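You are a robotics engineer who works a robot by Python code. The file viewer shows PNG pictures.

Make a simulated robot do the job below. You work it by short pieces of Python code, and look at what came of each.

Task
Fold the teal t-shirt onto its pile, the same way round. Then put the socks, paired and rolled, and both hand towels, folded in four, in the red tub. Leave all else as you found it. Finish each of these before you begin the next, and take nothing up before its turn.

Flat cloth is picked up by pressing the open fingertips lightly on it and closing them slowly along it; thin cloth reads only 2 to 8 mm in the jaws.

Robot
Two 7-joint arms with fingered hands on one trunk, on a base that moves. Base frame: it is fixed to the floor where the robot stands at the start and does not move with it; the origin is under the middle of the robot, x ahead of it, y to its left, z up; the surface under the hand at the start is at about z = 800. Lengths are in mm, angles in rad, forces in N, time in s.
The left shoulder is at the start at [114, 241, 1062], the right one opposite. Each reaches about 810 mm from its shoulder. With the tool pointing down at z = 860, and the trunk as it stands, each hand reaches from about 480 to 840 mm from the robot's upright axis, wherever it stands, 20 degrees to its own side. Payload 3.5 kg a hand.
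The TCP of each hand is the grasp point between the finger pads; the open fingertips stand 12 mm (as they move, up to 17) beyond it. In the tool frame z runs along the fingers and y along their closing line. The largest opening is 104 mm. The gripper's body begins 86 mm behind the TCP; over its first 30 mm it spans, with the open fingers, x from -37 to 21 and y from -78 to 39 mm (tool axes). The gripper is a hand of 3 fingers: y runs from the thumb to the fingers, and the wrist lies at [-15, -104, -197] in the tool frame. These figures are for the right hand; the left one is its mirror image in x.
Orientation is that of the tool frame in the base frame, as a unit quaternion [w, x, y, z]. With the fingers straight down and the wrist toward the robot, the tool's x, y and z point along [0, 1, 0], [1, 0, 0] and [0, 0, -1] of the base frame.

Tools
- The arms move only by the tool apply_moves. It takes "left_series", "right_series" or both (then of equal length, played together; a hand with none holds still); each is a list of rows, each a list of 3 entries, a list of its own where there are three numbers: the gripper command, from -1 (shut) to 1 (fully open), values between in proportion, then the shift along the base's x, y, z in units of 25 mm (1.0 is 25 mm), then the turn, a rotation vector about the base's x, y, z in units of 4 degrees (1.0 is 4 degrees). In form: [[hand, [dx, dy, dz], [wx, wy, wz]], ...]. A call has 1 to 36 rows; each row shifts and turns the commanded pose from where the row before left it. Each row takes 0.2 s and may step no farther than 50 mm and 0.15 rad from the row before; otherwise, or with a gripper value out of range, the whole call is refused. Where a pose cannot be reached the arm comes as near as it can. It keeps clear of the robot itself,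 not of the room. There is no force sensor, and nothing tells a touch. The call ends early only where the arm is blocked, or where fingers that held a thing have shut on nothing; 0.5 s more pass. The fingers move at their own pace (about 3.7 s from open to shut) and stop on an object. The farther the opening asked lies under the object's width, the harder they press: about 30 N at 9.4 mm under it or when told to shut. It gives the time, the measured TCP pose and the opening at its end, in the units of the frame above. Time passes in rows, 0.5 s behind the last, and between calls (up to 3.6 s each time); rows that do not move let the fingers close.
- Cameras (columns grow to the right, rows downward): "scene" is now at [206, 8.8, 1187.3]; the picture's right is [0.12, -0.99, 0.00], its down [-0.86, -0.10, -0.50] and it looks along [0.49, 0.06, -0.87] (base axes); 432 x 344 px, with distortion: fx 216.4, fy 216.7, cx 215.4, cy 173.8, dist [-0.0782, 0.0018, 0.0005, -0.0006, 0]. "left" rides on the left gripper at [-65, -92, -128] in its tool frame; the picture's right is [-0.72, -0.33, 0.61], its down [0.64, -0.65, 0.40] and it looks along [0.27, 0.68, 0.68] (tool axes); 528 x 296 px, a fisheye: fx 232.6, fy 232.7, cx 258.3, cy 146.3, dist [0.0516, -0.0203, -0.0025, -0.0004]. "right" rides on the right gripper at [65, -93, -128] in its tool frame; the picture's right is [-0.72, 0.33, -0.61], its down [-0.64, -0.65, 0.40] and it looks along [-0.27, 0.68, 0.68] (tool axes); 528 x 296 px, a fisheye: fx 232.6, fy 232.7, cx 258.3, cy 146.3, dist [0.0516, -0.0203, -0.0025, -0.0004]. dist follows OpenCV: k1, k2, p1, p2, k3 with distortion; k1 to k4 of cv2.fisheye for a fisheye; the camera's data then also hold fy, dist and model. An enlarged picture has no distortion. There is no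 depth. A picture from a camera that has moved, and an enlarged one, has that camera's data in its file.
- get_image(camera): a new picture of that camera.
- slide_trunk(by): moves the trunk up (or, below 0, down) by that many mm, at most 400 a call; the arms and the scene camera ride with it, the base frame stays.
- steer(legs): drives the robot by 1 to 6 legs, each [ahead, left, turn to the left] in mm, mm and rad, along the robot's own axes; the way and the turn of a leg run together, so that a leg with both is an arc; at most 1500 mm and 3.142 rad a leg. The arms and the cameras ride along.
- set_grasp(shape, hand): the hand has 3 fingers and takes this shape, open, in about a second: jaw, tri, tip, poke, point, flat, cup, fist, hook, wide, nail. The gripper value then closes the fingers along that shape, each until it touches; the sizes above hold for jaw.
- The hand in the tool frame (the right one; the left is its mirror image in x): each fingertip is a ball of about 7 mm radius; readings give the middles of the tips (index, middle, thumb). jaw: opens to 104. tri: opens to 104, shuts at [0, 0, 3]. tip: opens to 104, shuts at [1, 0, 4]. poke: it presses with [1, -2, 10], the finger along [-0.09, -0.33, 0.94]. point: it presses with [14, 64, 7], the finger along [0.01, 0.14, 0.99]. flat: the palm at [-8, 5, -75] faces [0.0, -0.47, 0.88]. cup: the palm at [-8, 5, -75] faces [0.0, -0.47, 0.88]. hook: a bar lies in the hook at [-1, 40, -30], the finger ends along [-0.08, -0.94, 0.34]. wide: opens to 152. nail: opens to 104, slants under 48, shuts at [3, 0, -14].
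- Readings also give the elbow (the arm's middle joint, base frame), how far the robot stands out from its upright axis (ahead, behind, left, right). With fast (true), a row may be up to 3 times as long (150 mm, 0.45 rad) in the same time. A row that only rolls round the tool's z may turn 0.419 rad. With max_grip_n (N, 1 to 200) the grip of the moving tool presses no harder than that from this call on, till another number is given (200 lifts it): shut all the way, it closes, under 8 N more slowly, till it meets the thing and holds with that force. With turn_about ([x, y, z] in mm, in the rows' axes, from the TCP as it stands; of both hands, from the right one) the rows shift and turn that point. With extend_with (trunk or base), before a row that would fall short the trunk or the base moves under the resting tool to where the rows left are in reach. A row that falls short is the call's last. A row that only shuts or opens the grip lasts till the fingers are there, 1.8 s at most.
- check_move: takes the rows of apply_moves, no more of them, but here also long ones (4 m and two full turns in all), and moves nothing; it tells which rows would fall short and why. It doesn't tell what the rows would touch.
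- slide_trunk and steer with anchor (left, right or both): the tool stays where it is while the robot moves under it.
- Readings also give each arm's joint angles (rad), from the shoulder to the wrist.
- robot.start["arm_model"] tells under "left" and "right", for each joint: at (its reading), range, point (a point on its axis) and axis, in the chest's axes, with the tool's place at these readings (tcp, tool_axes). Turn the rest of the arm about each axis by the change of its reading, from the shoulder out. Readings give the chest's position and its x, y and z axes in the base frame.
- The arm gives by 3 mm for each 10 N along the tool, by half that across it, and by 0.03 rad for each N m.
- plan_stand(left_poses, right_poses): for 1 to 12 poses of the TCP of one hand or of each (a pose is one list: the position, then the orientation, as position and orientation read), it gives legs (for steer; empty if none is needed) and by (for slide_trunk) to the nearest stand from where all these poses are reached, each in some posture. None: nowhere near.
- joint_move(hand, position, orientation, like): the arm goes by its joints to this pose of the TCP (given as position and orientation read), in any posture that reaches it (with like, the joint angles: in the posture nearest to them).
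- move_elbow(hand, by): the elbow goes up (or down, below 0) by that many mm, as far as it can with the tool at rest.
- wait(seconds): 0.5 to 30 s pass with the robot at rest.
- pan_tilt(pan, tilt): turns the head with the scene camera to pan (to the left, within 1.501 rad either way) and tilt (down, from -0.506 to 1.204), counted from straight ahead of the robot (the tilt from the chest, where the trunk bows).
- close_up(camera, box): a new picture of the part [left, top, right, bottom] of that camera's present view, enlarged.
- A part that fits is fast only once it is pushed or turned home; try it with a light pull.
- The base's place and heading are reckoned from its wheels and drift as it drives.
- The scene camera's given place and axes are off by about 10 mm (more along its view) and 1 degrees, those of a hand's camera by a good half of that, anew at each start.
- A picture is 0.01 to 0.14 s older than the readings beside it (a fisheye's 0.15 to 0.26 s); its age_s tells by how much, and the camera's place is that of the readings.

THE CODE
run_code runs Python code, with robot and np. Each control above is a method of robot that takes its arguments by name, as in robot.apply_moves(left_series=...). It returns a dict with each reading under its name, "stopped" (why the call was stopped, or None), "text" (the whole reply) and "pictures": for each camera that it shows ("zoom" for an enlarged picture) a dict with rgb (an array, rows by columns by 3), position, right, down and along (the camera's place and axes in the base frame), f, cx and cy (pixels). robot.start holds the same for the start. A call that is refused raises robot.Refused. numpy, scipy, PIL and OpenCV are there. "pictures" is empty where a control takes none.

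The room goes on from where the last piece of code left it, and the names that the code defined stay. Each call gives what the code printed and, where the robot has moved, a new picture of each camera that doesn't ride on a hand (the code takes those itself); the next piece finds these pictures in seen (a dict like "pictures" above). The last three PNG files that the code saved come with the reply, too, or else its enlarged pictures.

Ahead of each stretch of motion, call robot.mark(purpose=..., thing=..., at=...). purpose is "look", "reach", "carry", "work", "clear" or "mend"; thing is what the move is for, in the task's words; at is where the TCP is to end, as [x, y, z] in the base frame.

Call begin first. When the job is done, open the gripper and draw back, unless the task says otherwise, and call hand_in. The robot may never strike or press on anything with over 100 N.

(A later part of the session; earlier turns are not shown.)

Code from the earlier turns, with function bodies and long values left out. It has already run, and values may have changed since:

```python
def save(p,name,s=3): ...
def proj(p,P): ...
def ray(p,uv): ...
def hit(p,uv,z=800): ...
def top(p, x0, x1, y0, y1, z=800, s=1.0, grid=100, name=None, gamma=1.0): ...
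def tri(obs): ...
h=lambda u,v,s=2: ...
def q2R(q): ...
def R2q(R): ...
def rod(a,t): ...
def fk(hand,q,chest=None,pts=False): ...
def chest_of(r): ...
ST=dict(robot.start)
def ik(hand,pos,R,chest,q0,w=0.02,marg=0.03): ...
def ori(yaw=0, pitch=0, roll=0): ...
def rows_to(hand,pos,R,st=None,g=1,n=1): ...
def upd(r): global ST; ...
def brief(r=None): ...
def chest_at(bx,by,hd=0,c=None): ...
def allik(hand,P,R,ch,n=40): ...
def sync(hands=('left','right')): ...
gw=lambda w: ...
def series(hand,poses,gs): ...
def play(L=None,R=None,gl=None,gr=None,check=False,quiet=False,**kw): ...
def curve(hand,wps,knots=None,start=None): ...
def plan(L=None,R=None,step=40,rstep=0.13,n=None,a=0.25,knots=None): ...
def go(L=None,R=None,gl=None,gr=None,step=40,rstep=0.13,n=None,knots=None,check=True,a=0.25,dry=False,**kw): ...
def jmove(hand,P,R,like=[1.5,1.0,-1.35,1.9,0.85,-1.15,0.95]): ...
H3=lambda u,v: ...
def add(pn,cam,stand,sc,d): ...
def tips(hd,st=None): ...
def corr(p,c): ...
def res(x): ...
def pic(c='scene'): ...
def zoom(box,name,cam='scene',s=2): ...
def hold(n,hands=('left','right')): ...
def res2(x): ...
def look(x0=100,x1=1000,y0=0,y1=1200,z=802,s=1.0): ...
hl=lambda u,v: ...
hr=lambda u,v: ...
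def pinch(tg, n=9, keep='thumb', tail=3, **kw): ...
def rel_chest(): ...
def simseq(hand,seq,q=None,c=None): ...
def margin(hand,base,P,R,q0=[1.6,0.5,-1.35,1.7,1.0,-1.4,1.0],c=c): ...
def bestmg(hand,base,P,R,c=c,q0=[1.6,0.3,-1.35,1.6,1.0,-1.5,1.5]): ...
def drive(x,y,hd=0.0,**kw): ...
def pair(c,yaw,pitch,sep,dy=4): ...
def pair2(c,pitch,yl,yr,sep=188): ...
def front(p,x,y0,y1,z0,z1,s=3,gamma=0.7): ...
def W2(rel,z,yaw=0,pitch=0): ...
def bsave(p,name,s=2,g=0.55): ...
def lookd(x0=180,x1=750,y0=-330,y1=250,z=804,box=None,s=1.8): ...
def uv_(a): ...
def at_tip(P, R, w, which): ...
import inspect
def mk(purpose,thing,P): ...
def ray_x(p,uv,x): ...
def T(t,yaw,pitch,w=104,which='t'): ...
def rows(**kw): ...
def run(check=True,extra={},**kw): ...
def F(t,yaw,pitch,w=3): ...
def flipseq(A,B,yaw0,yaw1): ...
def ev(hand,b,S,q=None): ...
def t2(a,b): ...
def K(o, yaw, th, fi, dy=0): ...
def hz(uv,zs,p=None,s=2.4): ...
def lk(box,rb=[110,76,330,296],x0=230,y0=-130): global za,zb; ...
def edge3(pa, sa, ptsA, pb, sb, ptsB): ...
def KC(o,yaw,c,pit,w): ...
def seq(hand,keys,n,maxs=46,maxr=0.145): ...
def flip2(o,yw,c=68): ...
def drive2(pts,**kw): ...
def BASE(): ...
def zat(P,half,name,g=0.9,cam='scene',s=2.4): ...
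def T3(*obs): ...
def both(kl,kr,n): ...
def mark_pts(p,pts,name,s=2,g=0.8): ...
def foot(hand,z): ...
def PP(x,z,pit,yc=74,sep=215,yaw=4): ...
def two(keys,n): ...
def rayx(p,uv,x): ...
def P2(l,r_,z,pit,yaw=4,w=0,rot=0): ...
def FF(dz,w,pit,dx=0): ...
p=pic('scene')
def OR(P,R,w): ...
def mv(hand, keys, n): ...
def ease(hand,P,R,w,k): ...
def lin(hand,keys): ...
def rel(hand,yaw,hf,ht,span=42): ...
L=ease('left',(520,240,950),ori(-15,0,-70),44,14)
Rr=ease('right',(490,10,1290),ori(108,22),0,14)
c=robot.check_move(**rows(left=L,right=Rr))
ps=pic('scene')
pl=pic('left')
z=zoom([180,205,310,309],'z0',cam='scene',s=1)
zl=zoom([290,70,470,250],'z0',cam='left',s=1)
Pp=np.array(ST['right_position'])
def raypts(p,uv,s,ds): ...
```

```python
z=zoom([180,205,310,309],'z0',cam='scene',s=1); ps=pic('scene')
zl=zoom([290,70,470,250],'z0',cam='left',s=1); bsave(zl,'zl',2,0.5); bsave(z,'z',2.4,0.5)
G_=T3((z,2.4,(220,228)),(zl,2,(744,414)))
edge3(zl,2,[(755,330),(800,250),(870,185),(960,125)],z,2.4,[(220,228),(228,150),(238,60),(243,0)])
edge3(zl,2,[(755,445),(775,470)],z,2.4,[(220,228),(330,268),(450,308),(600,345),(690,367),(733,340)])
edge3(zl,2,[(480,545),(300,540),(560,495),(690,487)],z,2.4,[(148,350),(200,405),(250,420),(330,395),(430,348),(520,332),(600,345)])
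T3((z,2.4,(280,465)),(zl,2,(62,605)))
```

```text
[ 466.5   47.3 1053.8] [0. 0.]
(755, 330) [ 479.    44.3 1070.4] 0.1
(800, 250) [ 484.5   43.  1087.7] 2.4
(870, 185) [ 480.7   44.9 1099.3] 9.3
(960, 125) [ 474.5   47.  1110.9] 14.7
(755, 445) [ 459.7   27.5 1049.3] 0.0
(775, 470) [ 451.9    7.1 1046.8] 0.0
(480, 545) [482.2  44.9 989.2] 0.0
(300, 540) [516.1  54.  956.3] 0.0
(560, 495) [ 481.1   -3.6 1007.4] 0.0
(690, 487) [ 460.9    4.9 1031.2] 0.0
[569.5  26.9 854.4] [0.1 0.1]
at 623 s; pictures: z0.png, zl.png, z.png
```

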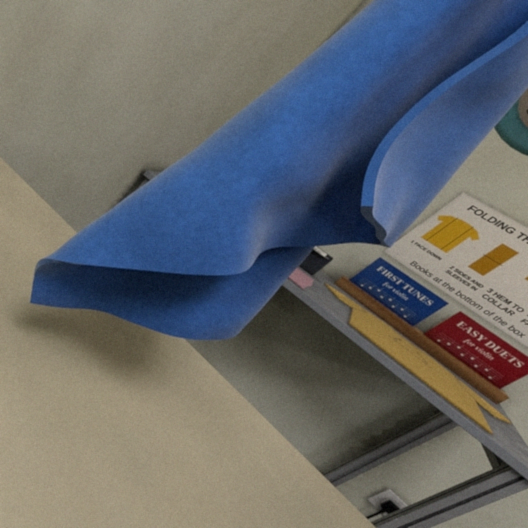

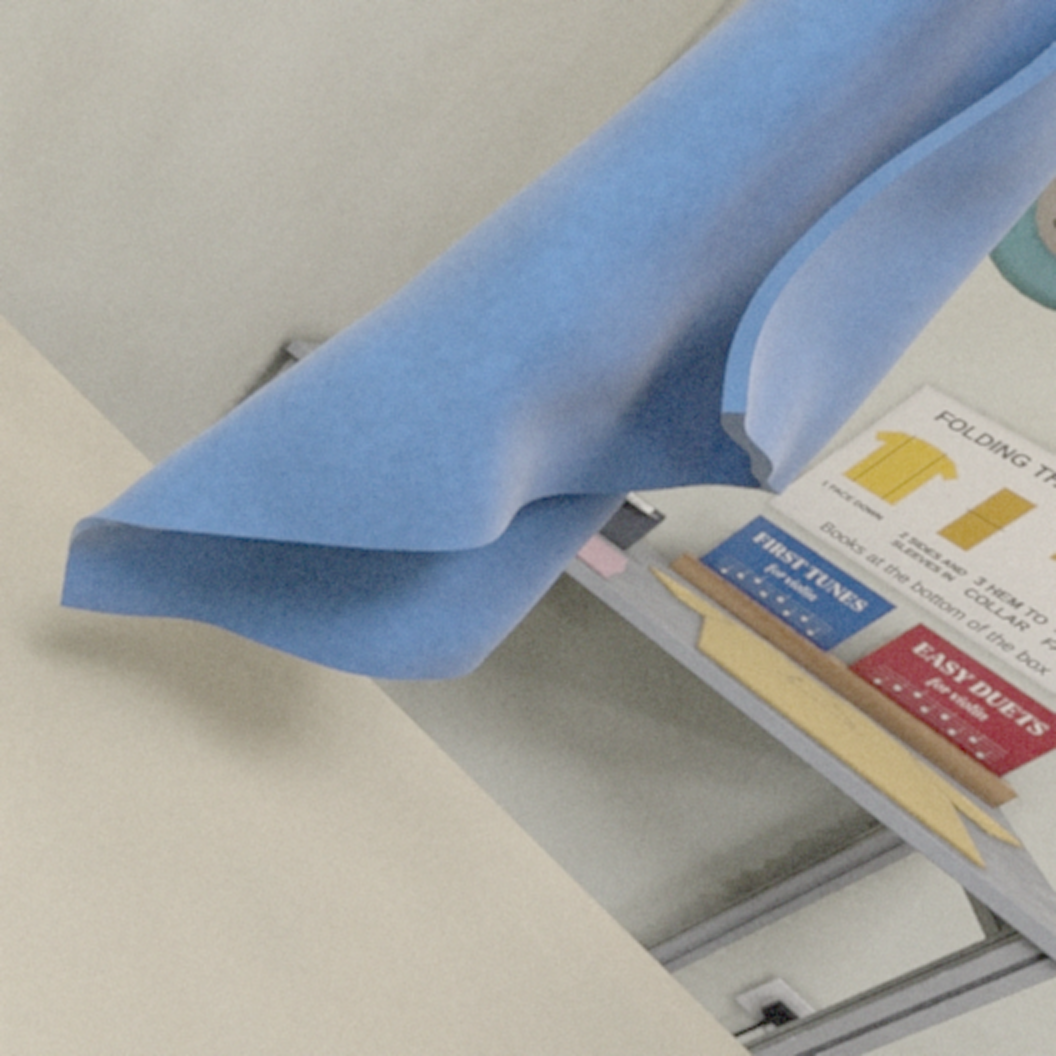

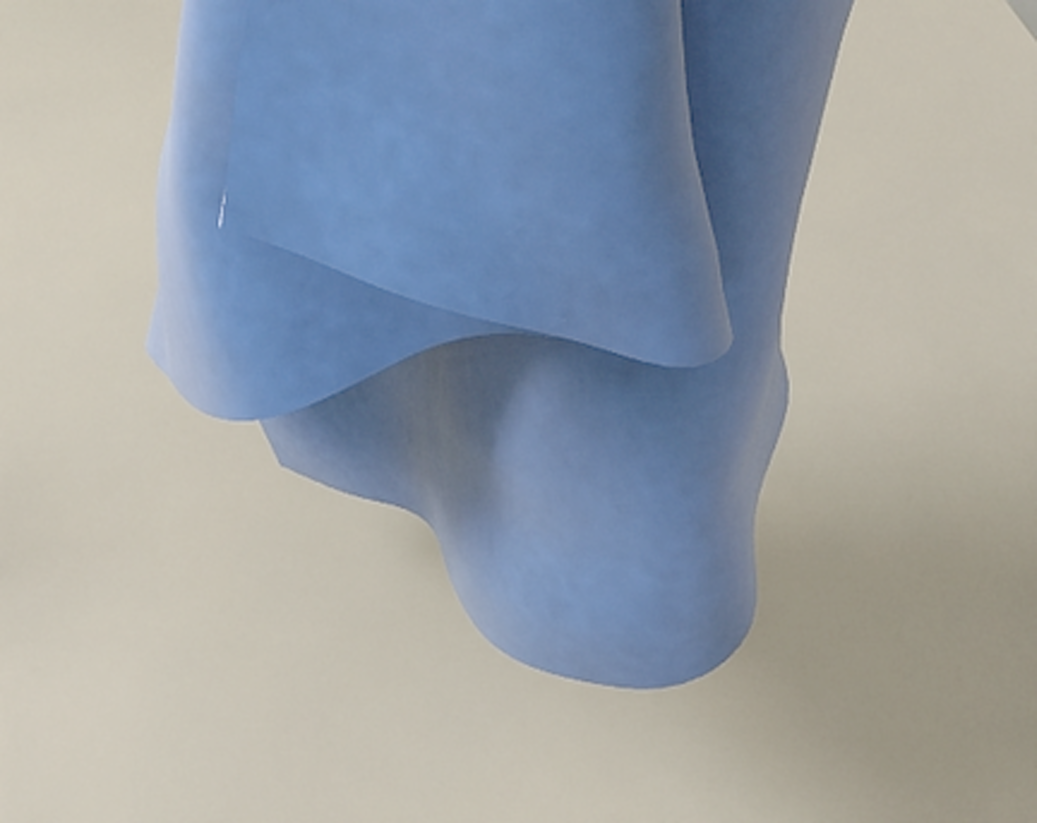

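```python
Rg=ori(-15,0,-86); zt=Rg.apply([0,0,1]); yt=Rg.apply([0,1,0])
Fg=np.array([484.,27,1071])   # where the fingertips are to stand
def tcp_f(F,R,w): return F-R.apply([0,w/2+7.5,3.5])
Pg=tcp_f(Fg,Rg,32); Pp=Pg-zt*55
print(Pg,Pp)
L=mv('left',[(Pp-zt*40+[0,0,-25],ori(-15,0,-80),34),(Pp,Rg,32),(Pg,Rg,32)],[4,2,3])
print(robot.check_move(**rows(left=L))['text'][:400])
mk('reach','blue hand towel, second corner',Pg)
r=run(left=mv('left',[(Pp-zt*40+[0,0,-25],ori(-15,0,-80),34),(Pp,Rg,32)],[4,2]))
print(tips('left').round(1))
z=zat((470,45,1065),50,'z',g=0.5)
zl=zat((472,40,1068),70,'zl',g=0.5,cam='left',s=2); bsave(z,'z',2.4,0.5)
```

```text
[ 462.20440309   36.45475264 1071.24414766] [ 476.40477471   89.45126101 1075.08075371]
every row is in reach
left fingertips at the last pose, as now bent (base frame): [[489.0, 25.0, 1076.0], [489.0, 27.0, 1060.0], [433.0, 42.0, 1071.0]]
   left err [-0.8  0.4 -0.5] w 32.2 [[-5.6, 23.3, 4.1], [10.5, 22.8, 3.9], [0.3, -23.5, 3.8]] None
[[ 496.9   79.5 1079.9]
 [ 496.8   80.9 1063.9]
 [ 451.9   92.4 1074. ]]
at 626 s; pictures: scene, z0.png, zl.png, z.png
```

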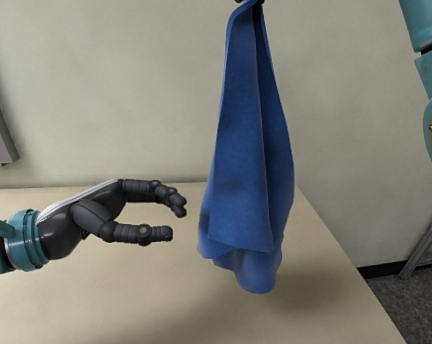

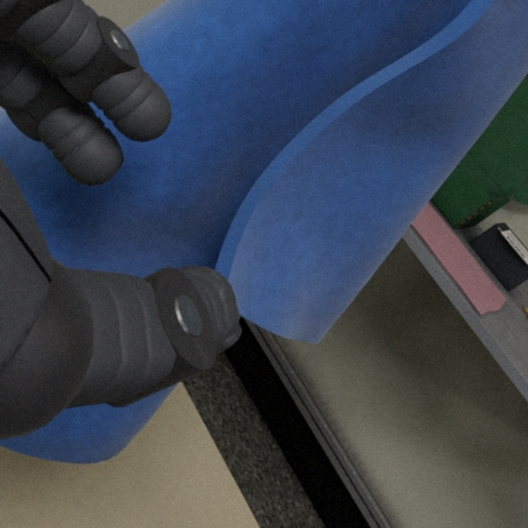

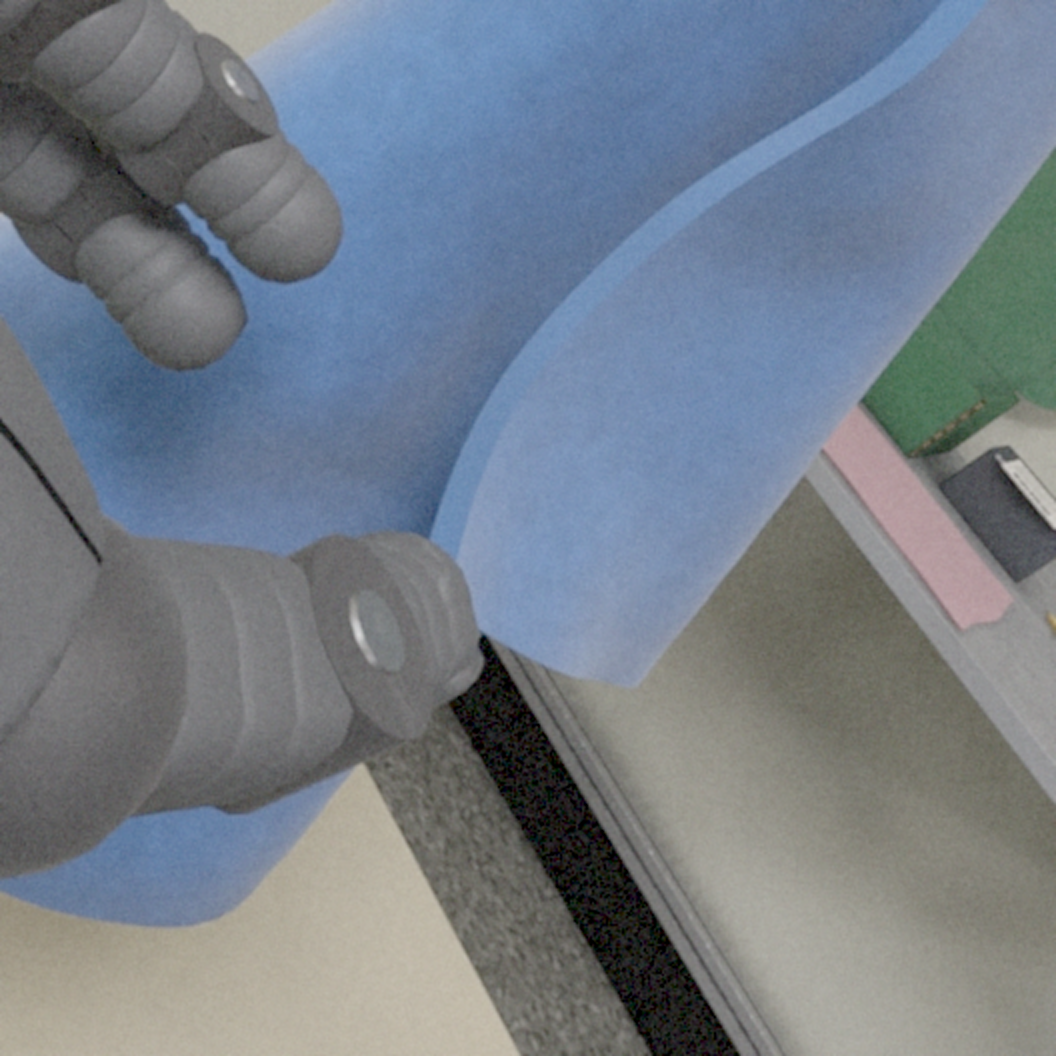

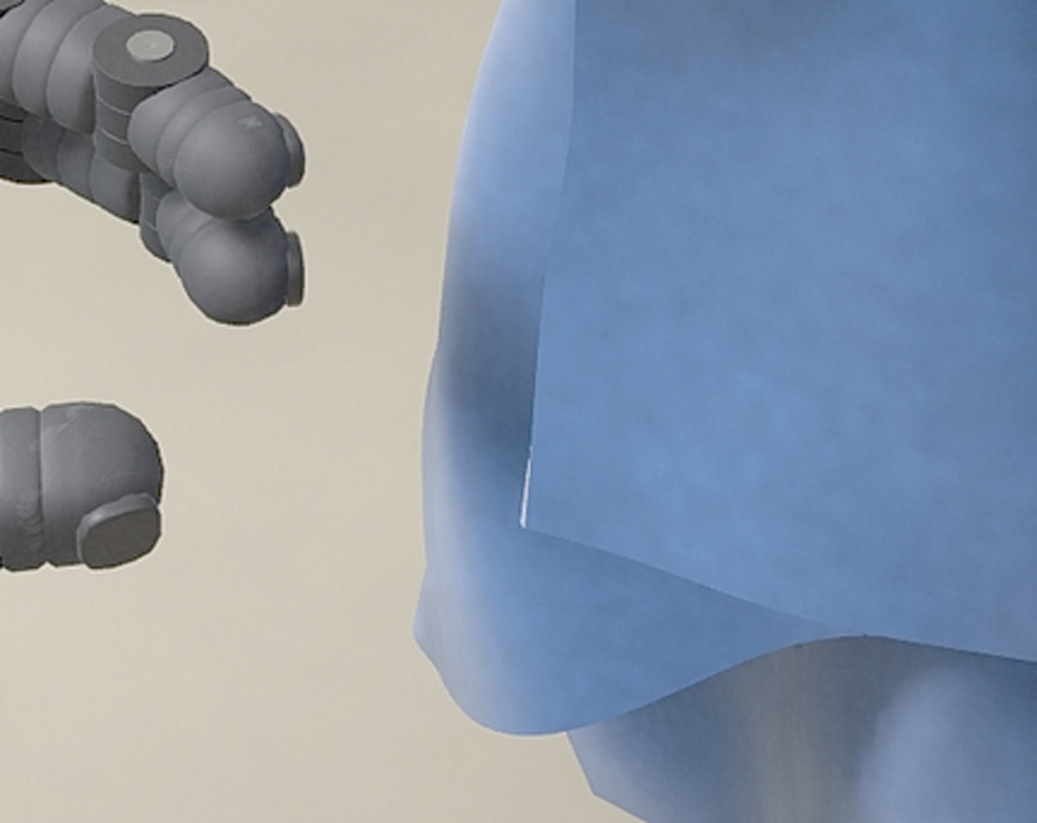

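```python
edge3(zl,2,[(460,545),(485,450),(545,355),(640,265),(760,172),(870,105)],z,2.4,[(525,527),(535,420),(545,280),(572,150),(577,0)])
edge3(zl,2,[(490,640),(560,672)],z,2.4,[(525,527),(650,565),(800,620),(870,636),(1030,660)])
```

```text
(460, 545) [ 466.3   44.9 1060.3] 0.1
(485, 450) [ 473.8   43.4 1069.5] 0.1
(545, 355) [ 478.8   41.4 1082.8] 0.1
(640, 265) [ 480.6   39.2 1099.5] 0.1
(760, 172) [ 478.9   39.2 1117.1] 1.8
(870, 105) [ 472.9   40.6 1127.7] 7.3
(490, 640) [ 458.2   23.7 1046.4] 0.0
(560, 672) [ 451.2    8.7 1045.9] 0.0
at 626 s; pictures: none, as the robot has not moved
```

```python
Fg=np.array([486.,26,1068]); Pg=tcp_f(Fg,Rg,32)
r=run(left=mv('left',[(Pg-zt*25+[1,0,0],Rg,32),(Pg,Rg,32)],[2,3]))
print(tips('left').round(1))
z=zat((470,35,1065),50,'z',g=0.5)
zl=zat((470,32,1066),70,'zl',g=0.5,cam='left',s=2); bsave(z,'z',2.4,0.5)
```

```text
left err [-0.8  1.  -0.8] w 32.2 [[-5.6, 23.3, 4.1], [10.5, 22.8, 3.9], [0.3, -23.5, 3.8]] None
[[ 484.7   26.1 1072.7]
 [ 484.6   27.5 1056.6]
 [ 439.7   39.  1066.8]]
at 628 s; pictures: scene, z0.png, zl.png, z.png
```

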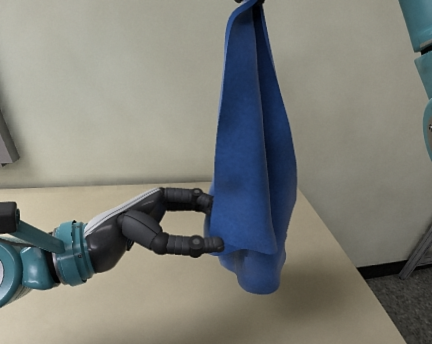

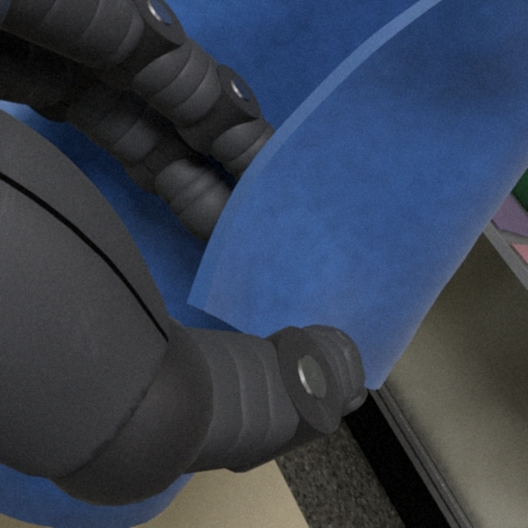

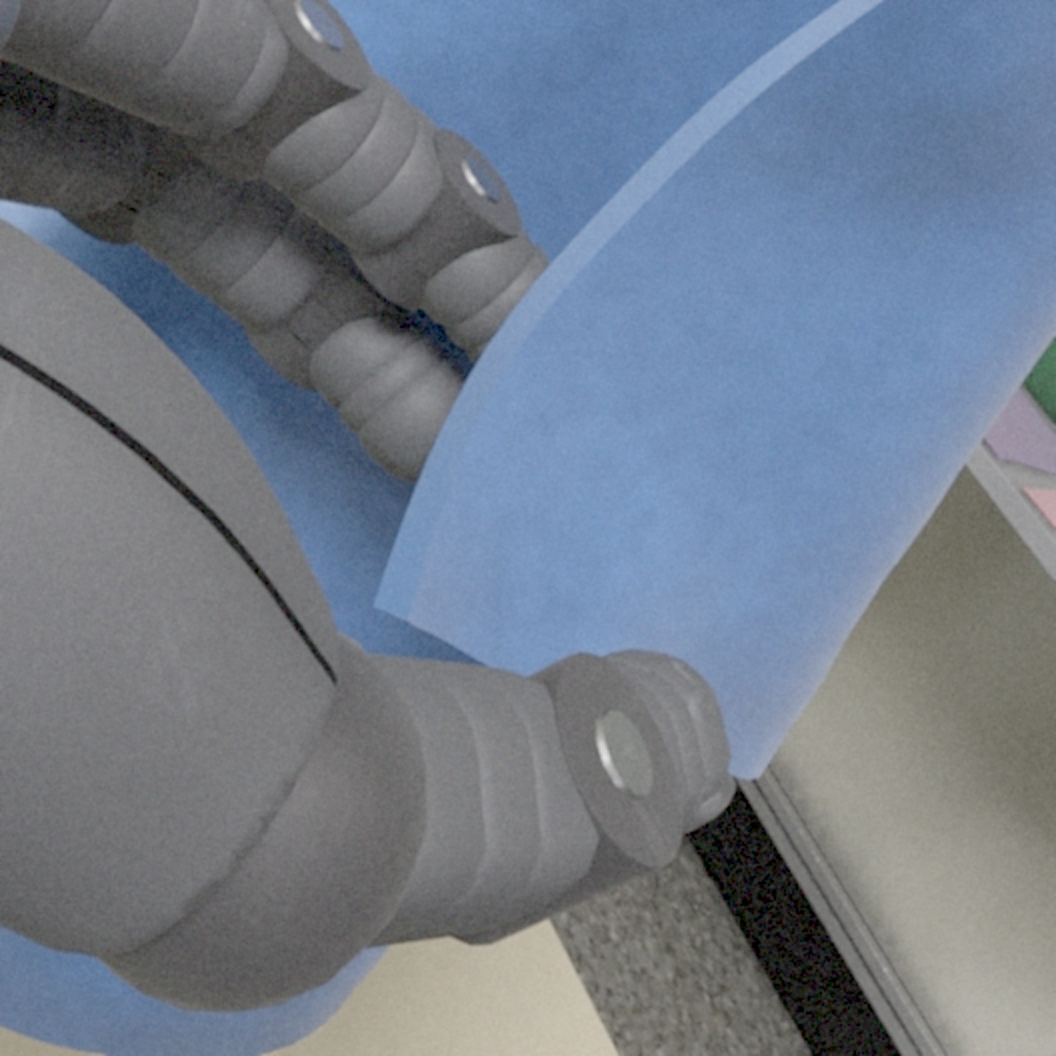

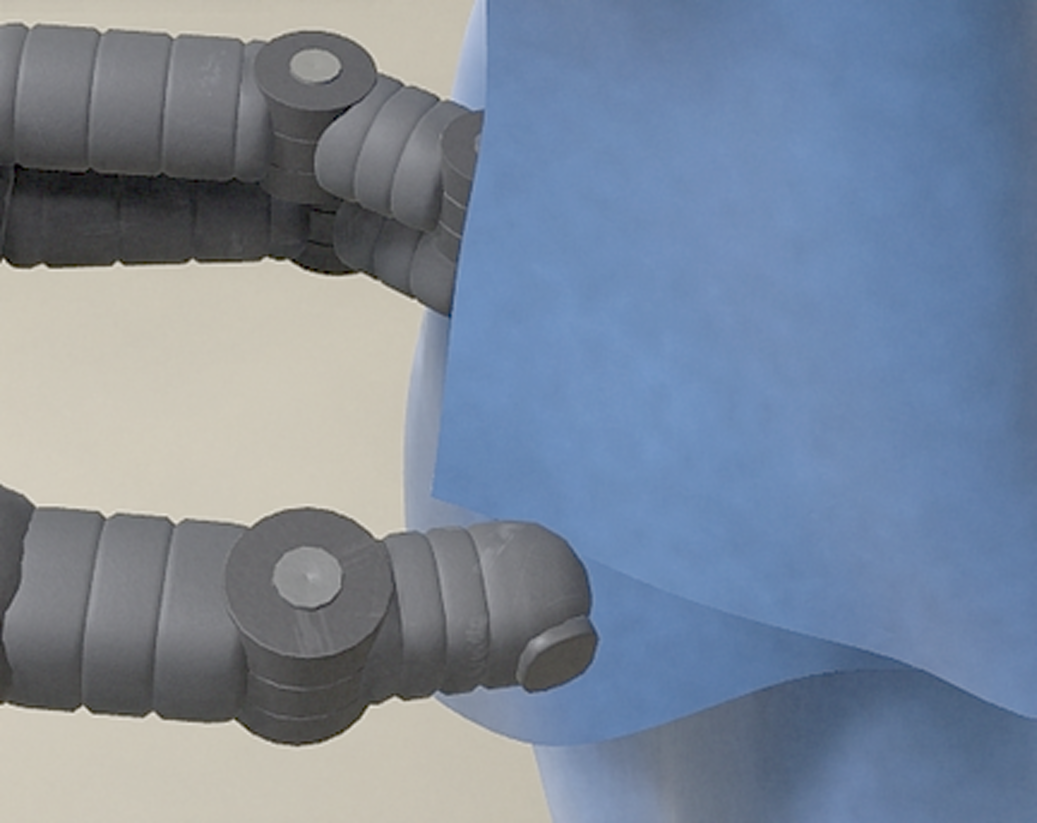

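```python
Pc=Pg+np.array([5,-3,2.])
r=run(left=mv('left',[(Pc,Rg,3),(Pc,Rg,0),(Pc,Rg,0)],[6,1,2]),extra=dict(max_grip_n=16))
zl=zat((470,32,1066),70,'zl',g=0.5,cam='left',s=2)
mk('work','blue hand towel, hang it by the short edge',(580,190,1235))
Lk=[((485,130,1105),ori(-15,5,-62),0),((540,195,1175),ori(-22,14,-30),0),((590,188,1235),ori(-30,24,-5),0)]
Rk=[((485,8,1280),ori(98,22),0),((478,8,1260),ori(82,22),0),((472,10,1240),ori(66,22),0)]
for a,b in zip(Lk,Rk): print(np.linalg.norm(np.array(a[0])-np.array(b[0])).round())
r=run(left=mv('left',Lk,[4,5,4]),right=mv('right',Rk,[4,5,4]))
ps=pic('scene'); bsave(ps,'s',2.4,0.6)
pl=pic('left'); bsave(pl,'l',2,0.6)
```

```text
left err [-1.   0.4 -0.8] w 6.0 [[-5.8, 8.3, 4.2], [10.9, 8.0, 1.9], [-1.0, -5.9, 1.7]] None
213.0
215.0
214.0
   left err [-1.3  0.2 -0.1] w 3.5 [[-5.8, 8.3, 4.2], [11.1, 6.6, 2.5], [-1.9, -5.9, 2.2]] None
   right err [ 0.8 -0.3  0.1] w 2.5 [[5.9, 6.7, 3.9], [-10.7, 4.5, 2.1], [2.4, -4.6, 1.2]] None
at 639 s; pictures: scene, zl.png, s.png, l.png
```

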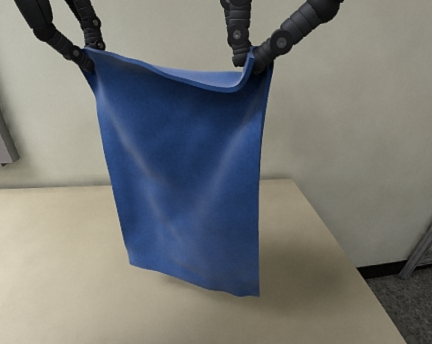

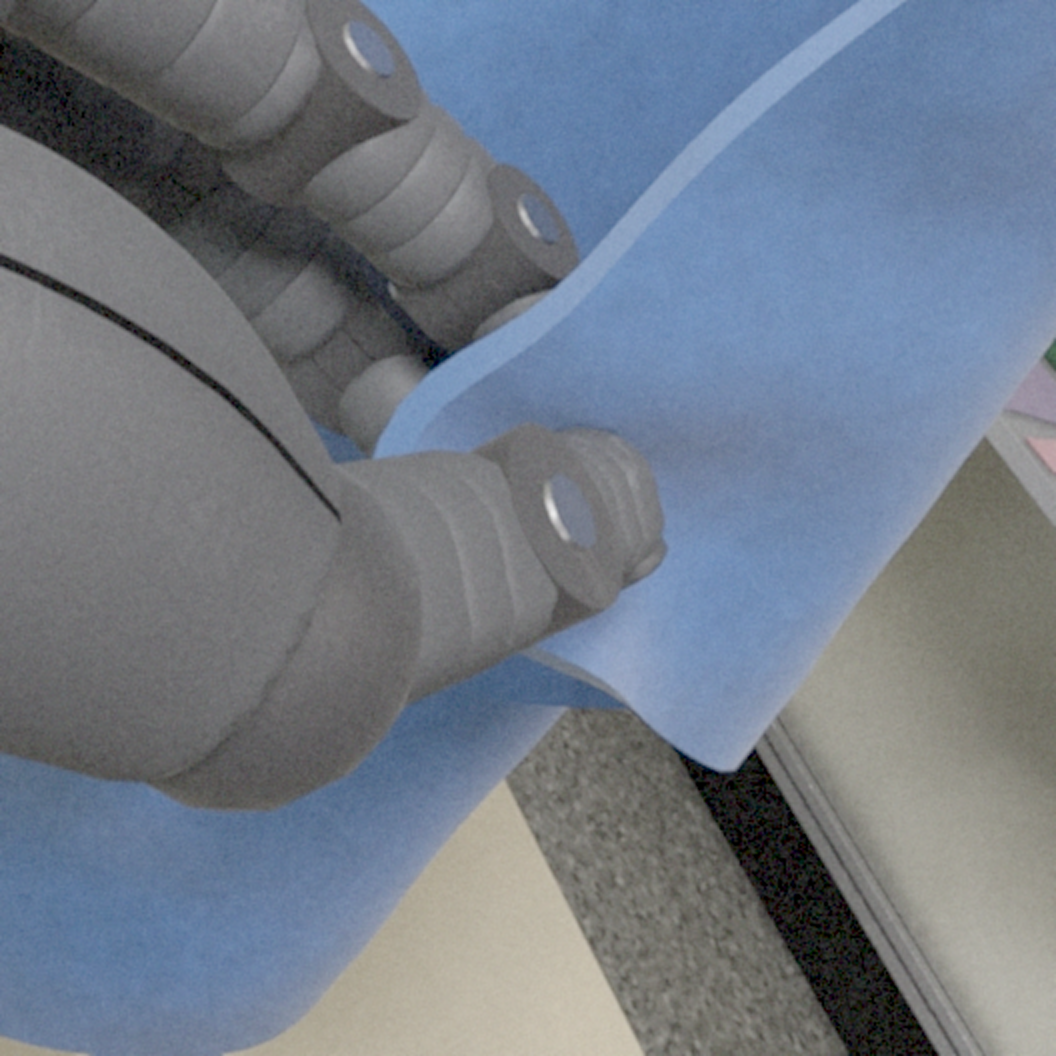

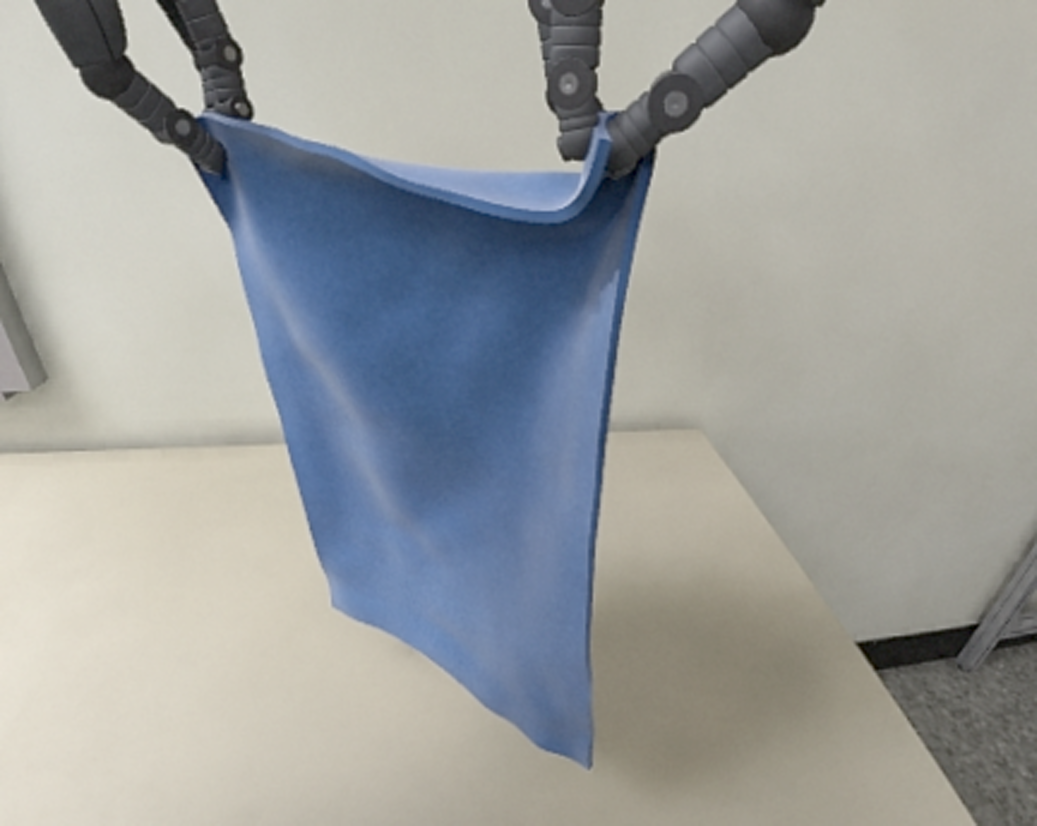

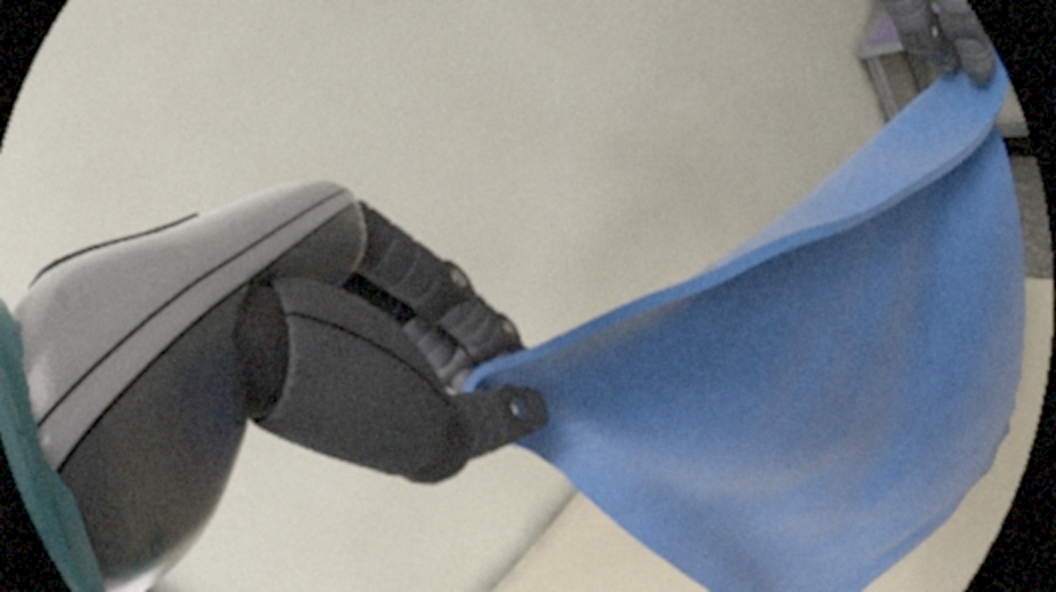

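```python
Lk=[((650,115,1225),ori(-45,27),0),((682,20,1205),ori(-60,30),0),((682,15,1172),ori(-62,30),0)]
Rk=[((466,0,1228),ori(55,22),0),((464,10,1205),ori(42,22),0),((464,5,1172),ori(40,22),0)]
path=[(58,1150),(100,1128),(140,1102),(178,1073),(214,1041),(248,1007),(281,972),(314,937),(346,901),(376,865)]
for i,(y,z_) in enumerate(path):
    t=(i+1)/len(path)
    Lk.append(((680,y,z_),ori(-62-10*t,30-10*t),0)); Rk.append(((462,y-6,z_),ori(40+8*t,22-8*t),0))
n=[4,4,2]+[1]*len(path)
L=mv('left',Lk,n); Rr=mv('right',Rk,n)
print(robot.check_move(**rows(left=L,right=Rr))['text'][:500])
```

```text
every row is in reach
left fingertips at the last pose, as now bent (base frame): [[676.0, 366.0, 863.0], [692.0, 373.0, 865.0], [676.0, 381.0, 861.0]]
right fingertips at the last pose, as now bent (base frame): [[463.0, 379.0, 863.0], [473.0, 365.0, 864.0], [458.0, 367.0, 863.0]]
at 643 s; pictures: scene
```

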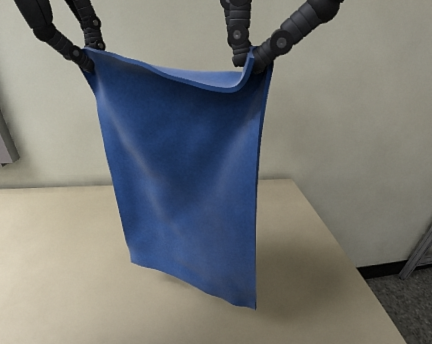

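```python
print(brief() if callable(brief) else brief)
print(len(L),len(Rr))
print(Lk);print(Rk)
for a,b in zip(L,Rr): print(np.round(a[0],2),np.round(a[1],2),np.round(a[2],2),'|',np.round(b[0],2),np.round(b[1],2),np.round(b[2],2))
import inspect
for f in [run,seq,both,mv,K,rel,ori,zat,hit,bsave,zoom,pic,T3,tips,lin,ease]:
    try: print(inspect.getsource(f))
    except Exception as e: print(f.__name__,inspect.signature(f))
p=pic('scene'); bsave(p,'s0',2.4,1.0)
```

```text
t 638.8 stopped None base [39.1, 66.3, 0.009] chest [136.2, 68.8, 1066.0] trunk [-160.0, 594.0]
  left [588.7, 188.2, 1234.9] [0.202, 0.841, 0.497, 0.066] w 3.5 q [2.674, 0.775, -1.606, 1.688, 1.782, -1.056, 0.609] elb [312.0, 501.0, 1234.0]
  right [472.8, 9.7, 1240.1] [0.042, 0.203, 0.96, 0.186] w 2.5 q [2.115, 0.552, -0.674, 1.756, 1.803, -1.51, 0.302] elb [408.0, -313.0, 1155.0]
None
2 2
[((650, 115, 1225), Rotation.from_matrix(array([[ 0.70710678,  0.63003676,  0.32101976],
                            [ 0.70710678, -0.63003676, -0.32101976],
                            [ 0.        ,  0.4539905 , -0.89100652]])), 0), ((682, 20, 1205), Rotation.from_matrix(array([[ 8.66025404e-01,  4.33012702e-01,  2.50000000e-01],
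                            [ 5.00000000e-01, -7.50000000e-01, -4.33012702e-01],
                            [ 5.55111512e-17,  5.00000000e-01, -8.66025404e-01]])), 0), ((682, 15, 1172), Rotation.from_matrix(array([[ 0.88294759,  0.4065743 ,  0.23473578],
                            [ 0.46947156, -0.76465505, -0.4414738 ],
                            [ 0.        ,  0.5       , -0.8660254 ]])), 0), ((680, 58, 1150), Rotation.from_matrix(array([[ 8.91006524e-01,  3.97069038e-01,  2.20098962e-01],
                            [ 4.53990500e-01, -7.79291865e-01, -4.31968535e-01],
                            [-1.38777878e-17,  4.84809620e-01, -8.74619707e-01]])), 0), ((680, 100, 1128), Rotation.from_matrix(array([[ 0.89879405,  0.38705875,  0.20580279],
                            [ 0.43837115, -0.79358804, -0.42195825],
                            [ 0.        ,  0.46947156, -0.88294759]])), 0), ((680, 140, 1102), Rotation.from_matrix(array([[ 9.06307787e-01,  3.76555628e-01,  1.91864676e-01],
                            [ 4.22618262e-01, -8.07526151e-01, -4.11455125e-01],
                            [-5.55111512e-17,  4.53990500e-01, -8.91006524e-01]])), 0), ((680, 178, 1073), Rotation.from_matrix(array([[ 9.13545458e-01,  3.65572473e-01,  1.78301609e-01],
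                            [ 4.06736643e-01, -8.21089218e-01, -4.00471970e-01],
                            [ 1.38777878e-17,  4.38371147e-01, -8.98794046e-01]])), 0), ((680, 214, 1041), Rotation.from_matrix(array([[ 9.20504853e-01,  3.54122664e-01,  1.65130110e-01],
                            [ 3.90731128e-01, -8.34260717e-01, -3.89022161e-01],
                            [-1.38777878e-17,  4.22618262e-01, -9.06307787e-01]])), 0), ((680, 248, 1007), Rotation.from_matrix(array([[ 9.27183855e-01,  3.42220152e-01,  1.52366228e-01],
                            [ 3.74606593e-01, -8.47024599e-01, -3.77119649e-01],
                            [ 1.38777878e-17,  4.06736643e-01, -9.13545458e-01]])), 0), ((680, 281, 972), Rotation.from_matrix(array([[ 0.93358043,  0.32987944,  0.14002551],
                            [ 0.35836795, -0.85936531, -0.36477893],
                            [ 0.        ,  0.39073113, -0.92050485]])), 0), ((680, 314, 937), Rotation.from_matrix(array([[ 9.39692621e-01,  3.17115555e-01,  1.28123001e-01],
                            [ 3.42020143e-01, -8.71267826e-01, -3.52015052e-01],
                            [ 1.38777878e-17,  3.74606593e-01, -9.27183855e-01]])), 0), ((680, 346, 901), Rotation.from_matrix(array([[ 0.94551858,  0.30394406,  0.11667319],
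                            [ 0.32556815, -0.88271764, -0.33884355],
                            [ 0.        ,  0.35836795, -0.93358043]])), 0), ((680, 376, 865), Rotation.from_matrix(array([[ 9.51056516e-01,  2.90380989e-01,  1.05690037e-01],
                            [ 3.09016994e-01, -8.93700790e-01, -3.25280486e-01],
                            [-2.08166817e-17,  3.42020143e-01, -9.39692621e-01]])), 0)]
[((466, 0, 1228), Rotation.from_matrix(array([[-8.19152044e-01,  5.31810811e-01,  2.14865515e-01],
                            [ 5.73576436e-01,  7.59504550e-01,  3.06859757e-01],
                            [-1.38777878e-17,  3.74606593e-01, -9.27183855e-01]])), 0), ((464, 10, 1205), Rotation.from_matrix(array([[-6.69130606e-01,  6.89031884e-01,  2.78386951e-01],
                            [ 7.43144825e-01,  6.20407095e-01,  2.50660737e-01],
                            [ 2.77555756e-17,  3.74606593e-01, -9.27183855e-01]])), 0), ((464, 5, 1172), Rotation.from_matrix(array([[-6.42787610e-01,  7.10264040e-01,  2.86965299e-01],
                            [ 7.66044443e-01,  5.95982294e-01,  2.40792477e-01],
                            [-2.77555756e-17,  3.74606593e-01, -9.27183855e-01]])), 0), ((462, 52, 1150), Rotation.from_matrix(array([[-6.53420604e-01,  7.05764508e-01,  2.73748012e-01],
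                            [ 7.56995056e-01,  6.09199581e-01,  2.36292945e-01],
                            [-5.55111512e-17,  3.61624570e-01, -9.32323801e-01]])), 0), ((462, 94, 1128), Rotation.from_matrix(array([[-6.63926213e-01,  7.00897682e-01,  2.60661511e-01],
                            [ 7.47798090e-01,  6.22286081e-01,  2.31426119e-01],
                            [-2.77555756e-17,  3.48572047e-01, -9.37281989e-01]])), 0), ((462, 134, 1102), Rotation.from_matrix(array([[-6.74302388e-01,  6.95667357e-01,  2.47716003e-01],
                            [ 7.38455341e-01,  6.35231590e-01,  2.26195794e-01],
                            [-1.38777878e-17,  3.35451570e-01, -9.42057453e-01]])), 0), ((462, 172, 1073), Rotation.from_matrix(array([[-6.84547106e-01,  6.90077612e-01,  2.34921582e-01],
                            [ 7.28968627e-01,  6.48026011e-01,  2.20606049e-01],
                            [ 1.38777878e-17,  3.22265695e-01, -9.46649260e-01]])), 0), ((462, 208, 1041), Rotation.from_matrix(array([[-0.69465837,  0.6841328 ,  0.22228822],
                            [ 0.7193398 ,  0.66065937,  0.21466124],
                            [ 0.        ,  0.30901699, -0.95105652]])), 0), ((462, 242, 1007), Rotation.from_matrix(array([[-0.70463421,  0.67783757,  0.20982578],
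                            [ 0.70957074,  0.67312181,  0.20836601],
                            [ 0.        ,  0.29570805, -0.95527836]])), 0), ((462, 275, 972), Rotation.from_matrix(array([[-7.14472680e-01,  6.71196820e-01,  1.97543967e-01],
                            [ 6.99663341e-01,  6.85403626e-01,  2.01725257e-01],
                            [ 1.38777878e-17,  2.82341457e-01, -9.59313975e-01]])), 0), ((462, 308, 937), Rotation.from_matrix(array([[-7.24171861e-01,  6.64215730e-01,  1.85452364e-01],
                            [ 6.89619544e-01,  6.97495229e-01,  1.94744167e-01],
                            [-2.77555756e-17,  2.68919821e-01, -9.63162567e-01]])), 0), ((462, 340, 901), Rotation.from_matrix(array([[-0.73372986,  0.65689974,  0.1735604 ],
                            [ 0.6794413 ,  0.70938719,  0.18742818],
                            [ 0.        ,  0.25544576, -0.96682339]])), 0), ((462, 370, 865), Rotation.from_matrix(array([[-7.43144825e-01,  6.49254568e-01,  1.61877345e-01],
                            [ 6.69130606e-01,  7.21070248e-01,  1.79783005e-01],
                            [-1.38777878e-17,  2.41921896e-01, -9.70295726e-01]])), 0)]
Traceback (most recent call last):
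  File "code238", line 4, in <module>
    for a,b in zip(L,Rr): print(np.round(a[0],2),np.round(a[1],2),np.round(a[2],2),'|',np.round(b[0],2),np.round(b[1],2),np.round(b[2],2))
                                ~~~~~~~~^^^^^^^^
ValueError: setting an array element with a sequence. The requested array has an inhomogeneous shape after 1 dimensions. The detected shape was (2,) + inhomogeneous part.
at 643 s; pictures: none, as the robot has not moved
```

```python
print(type(L[0]),len(L[0]),type(L[1]))
for a,b in zip(L[0],Rr[0]): print(np.round(a[0],2),np.round(a[1],2),np.round(a[2],2),'|',np.round(b[0],2),np.round(b[1],2),np.round(b[2],2))
import inspect
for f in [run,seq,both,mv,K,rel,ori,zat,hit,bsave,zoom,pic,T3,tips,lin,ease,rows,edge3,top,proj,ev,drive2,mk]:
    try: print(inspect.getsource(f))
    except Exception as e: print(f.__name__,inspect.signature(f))
p=pic('scene'); bsave(p,'s0',2.4,1.0)
```

```text
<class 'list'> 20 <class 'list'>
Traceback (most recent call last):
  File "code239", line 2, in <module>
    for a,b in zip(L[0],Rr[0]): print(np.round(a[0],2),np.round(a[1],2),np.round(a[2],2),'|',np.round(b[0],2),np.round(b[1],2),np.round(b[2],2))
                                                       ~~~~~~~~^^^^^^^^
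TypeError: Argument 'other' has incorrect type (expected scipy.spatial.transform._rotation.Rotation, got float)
at 643 s; pictures: none, as the robot has not moved
```

```python
import inspect
for a,b in zip(L[0],Rr[0]): print(np.round(a[0]),a[2],'|',np.round(b[0]),b[2])
print(L[1][:2])
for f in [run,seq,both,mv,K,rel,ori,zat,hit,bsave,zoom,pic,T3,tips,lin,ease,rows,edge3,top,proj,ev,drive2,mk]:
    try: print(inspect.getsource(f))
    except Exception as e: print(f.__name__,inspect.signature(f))
p=pic('scene'); bsave(p,'s0',2.4,1.0)
```

```text
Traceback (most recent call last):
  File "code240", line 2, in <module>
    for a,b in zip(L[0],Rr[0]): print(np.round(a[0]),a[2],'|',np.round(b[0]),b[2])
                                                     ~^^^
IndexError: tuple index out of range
at 643 s; pictures: none, as the robot has not moved
```

```python
import inspect
print([type(x) for x in L],[len(x) for x in L])
print(L[0][0],L[1][0])
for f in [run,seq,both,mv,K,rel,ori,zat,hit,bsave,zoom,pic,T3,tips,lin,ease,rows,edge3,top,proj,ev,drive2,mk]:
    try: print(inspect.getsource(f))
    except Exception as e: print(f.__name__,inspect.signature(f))
p=pic('scene'); bsave(p,'s0',2.4,1.0)
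```

```text
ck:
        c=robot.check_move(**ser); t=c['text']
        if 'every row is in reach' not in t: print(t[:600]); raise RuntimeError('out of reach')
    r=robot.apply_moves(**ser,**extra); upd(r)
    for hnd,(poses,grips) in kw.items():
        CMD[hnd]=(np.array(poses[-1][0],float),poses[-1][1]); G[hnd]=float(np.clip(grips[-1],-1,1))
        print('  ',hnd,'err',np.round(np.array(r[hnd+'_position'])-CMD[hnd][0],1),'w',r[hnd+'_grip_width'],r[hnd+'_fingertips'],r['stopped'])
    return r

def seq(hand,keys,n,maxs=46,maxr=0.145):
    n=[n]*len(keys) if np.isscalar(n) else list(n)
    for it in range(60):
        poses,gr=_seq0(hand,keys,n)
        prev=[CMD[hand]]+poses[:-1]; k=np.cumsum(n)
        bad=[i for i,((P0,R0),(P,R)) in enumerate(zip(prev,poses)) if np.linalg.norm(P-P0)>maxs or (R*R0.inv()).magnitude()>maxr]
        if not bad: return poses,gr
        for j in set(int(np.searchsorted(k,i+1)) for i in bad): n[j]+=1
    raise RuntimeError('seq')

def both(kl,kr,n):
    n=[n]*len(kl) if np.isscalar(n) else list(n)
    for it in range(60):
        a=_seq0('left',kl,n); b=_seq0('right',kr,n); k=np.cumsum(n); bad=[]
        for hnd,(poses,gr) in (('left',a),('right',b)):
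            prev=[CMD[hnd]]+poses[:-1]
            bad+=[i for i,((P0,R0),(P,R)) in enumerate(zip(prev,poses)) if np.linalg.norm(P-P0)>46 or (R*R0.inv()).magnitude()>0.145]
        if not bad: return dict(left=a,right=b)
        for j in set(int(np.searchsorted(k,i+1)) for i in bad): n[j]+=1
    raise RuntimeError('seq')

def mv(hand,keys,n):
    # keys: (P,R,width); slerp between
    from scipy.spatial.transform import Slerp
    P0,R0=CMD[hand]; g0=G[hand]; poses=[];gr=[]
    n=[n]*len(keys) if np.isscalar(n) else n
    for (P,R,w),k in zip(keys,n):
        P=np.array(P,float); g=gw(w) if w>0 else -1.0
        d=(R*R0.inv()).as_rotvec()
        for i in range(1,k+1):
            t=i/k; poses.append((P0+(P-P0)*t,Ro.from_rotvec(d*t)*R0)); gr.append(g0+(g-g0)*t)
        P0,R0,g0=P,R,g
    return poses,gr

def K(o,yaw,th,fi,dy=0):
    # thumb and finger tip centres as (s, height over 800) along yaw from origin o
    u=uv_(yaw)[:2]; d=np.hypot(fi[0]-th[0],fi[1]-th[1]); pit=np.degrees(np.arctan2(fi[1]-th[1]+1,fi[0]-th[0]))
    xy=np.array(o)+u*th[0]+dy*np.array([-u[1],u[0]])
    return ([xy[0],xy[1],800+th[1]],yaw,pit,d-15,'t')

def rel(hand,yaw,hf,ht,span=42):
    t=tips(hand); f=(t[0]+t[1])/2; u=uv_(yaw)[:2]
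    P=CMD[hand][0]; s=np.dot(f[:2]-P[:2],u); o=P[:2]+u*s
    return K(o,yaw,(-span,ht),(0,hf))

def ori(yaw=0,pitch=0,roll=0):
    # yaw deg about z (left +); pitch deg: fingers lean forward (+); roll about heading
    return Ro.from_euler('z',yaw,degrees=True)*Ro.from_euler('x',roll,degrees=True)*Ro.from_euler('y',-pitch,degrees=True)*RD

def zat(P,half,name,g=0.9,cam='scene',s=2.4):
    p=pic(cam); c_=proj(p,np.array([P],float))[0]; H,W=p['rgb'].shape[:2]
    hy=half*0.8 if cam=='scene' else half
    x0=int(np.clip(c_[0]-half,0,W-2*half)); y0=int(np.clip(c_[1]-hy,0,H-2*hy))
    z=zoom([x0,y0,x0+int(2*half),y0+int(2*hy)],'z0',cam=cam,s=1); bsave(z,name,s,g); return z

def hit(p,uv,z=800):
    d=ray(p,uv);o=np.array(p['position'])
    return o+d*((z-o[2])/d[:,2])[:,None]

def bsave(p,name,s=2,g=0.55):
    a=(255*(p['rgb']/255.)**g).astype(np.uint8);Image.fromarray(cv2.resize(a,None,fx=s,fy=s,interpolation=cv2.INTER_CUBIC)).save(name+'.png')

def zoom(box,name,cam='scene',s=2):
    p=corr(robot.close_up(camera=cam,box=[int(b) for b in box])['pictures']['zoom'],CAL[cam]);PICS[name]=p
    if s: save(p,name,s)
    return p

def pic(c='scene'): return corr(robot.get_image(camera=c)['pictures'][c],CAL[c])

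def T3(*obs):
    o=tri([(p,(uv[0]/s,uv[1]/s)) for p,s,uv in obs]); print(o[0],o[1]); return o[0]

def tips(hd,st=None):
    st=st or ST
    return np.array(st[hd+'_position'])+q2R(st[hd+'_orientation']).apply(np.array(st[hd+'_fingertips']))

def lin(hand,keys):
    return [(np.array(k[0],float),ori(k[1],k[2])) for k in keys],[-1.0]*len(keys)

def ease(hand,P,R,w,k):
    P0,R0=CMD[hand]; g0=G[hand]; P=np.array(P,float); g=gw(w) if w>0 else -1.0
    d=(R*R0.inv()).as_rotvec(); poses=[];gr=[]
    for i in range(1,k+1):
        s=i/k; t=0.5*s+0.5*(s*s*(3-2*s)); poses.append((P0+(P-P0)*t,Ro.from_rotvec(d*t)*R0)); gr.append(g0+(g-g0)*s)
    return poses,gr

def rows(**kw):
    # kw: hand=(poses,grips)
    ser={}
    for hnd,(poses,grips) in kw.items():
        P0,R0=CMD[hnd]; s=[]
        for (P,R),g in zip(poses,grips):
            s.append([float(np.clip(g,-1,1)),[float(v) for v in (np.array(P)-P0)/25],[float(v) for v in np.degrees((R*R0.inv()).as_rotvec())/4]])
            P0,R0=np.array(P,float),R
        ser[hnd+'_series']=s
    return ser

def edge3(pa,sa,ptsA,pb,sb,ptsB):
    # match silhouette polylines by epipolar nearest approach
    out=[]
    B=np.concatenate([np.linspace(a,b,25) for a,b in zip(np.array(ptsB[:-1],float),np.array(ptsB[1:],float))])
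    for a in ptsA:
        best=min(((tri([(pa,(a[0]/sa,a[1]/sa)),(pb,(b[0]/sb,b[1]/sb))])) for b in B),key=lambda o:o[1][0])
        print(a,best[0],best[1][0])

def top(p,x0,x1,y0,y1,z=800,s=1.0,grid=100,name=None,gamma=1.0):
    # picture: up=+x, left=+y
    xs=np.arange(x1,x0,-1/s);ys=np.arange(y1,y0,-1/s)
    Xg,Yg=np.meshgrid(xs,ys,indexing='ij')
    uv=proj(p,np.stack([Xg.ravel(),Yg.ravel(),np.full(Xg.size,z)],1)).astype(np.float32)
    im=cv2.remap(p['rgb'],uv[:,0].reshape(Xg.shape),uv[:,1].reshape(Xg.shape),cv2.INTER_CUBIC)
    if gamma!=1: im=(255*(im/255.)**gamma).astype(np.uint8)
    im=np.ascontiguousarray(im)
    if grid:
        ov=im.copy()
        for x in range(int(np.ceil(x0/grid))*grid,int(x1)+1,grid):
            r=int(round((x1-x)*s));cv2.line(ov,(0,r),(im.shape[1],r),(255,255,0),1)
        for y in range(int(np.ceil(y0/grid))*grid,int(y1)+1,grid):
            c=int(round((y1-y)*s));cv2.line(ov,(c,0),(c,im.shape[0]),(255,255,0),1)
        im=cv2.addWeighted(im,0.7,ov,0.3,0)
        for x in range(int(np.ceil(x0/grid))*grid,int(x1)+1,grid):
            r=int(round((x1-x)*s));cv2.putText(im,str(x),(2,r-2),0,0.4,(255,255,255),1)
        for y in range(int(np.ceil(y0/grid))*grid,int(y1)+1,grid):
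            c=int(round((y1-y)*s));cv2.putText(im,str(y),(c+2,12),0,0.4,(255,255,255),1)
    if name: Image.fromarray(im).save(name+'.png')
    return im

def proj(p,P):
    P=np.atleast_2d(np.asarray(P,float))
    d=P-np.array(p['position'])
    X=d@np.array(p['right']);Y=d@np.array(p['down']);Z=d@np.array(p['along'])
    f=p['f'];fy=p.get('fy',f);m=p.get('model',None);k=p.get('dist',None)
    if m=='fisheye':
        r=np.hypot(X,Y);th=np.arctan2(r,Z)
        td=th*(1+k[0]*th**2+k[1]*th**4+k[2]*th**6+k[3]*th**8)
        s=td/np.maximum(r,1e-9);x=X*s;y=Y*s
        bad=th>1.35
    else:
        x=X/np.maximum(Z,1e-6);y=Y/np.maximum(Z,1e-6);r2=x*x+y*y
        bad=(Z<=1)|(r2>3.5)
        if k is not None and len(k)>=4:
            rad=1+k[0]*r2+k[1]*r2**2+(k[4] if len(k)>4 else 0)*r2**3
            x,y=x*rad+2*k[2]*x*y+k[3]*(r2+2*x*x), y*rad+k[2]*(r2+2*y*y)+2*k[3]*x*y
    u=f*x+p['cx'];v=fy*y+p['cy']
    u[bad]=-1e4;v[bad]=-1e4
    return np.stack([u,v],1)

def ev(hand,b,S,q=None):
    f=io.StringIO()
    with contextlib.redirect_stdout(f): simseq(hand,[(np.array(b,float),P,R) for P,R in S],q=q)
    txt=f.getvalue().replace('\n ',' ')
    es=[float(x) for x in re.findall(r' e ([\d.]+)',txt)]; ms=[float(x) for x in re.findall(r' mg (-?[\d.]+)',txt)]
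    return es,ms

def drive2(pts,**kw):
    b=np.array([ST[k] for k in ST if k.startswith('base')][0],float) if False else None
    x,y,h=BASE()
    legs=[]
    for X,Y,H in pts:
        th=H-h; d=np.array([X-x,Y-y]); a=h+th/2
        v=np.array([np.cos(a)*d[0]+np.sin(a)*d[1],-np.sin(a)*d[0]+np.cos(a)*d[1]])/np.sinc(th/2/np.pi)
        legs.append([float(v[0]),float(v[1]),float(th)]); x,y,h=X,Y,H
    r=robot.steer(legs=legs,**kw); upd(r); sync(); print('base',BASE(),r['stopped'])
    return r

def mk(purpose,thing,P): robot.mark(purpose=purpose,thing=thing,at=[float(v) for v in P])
at 643 s; pictures: s0.png
```

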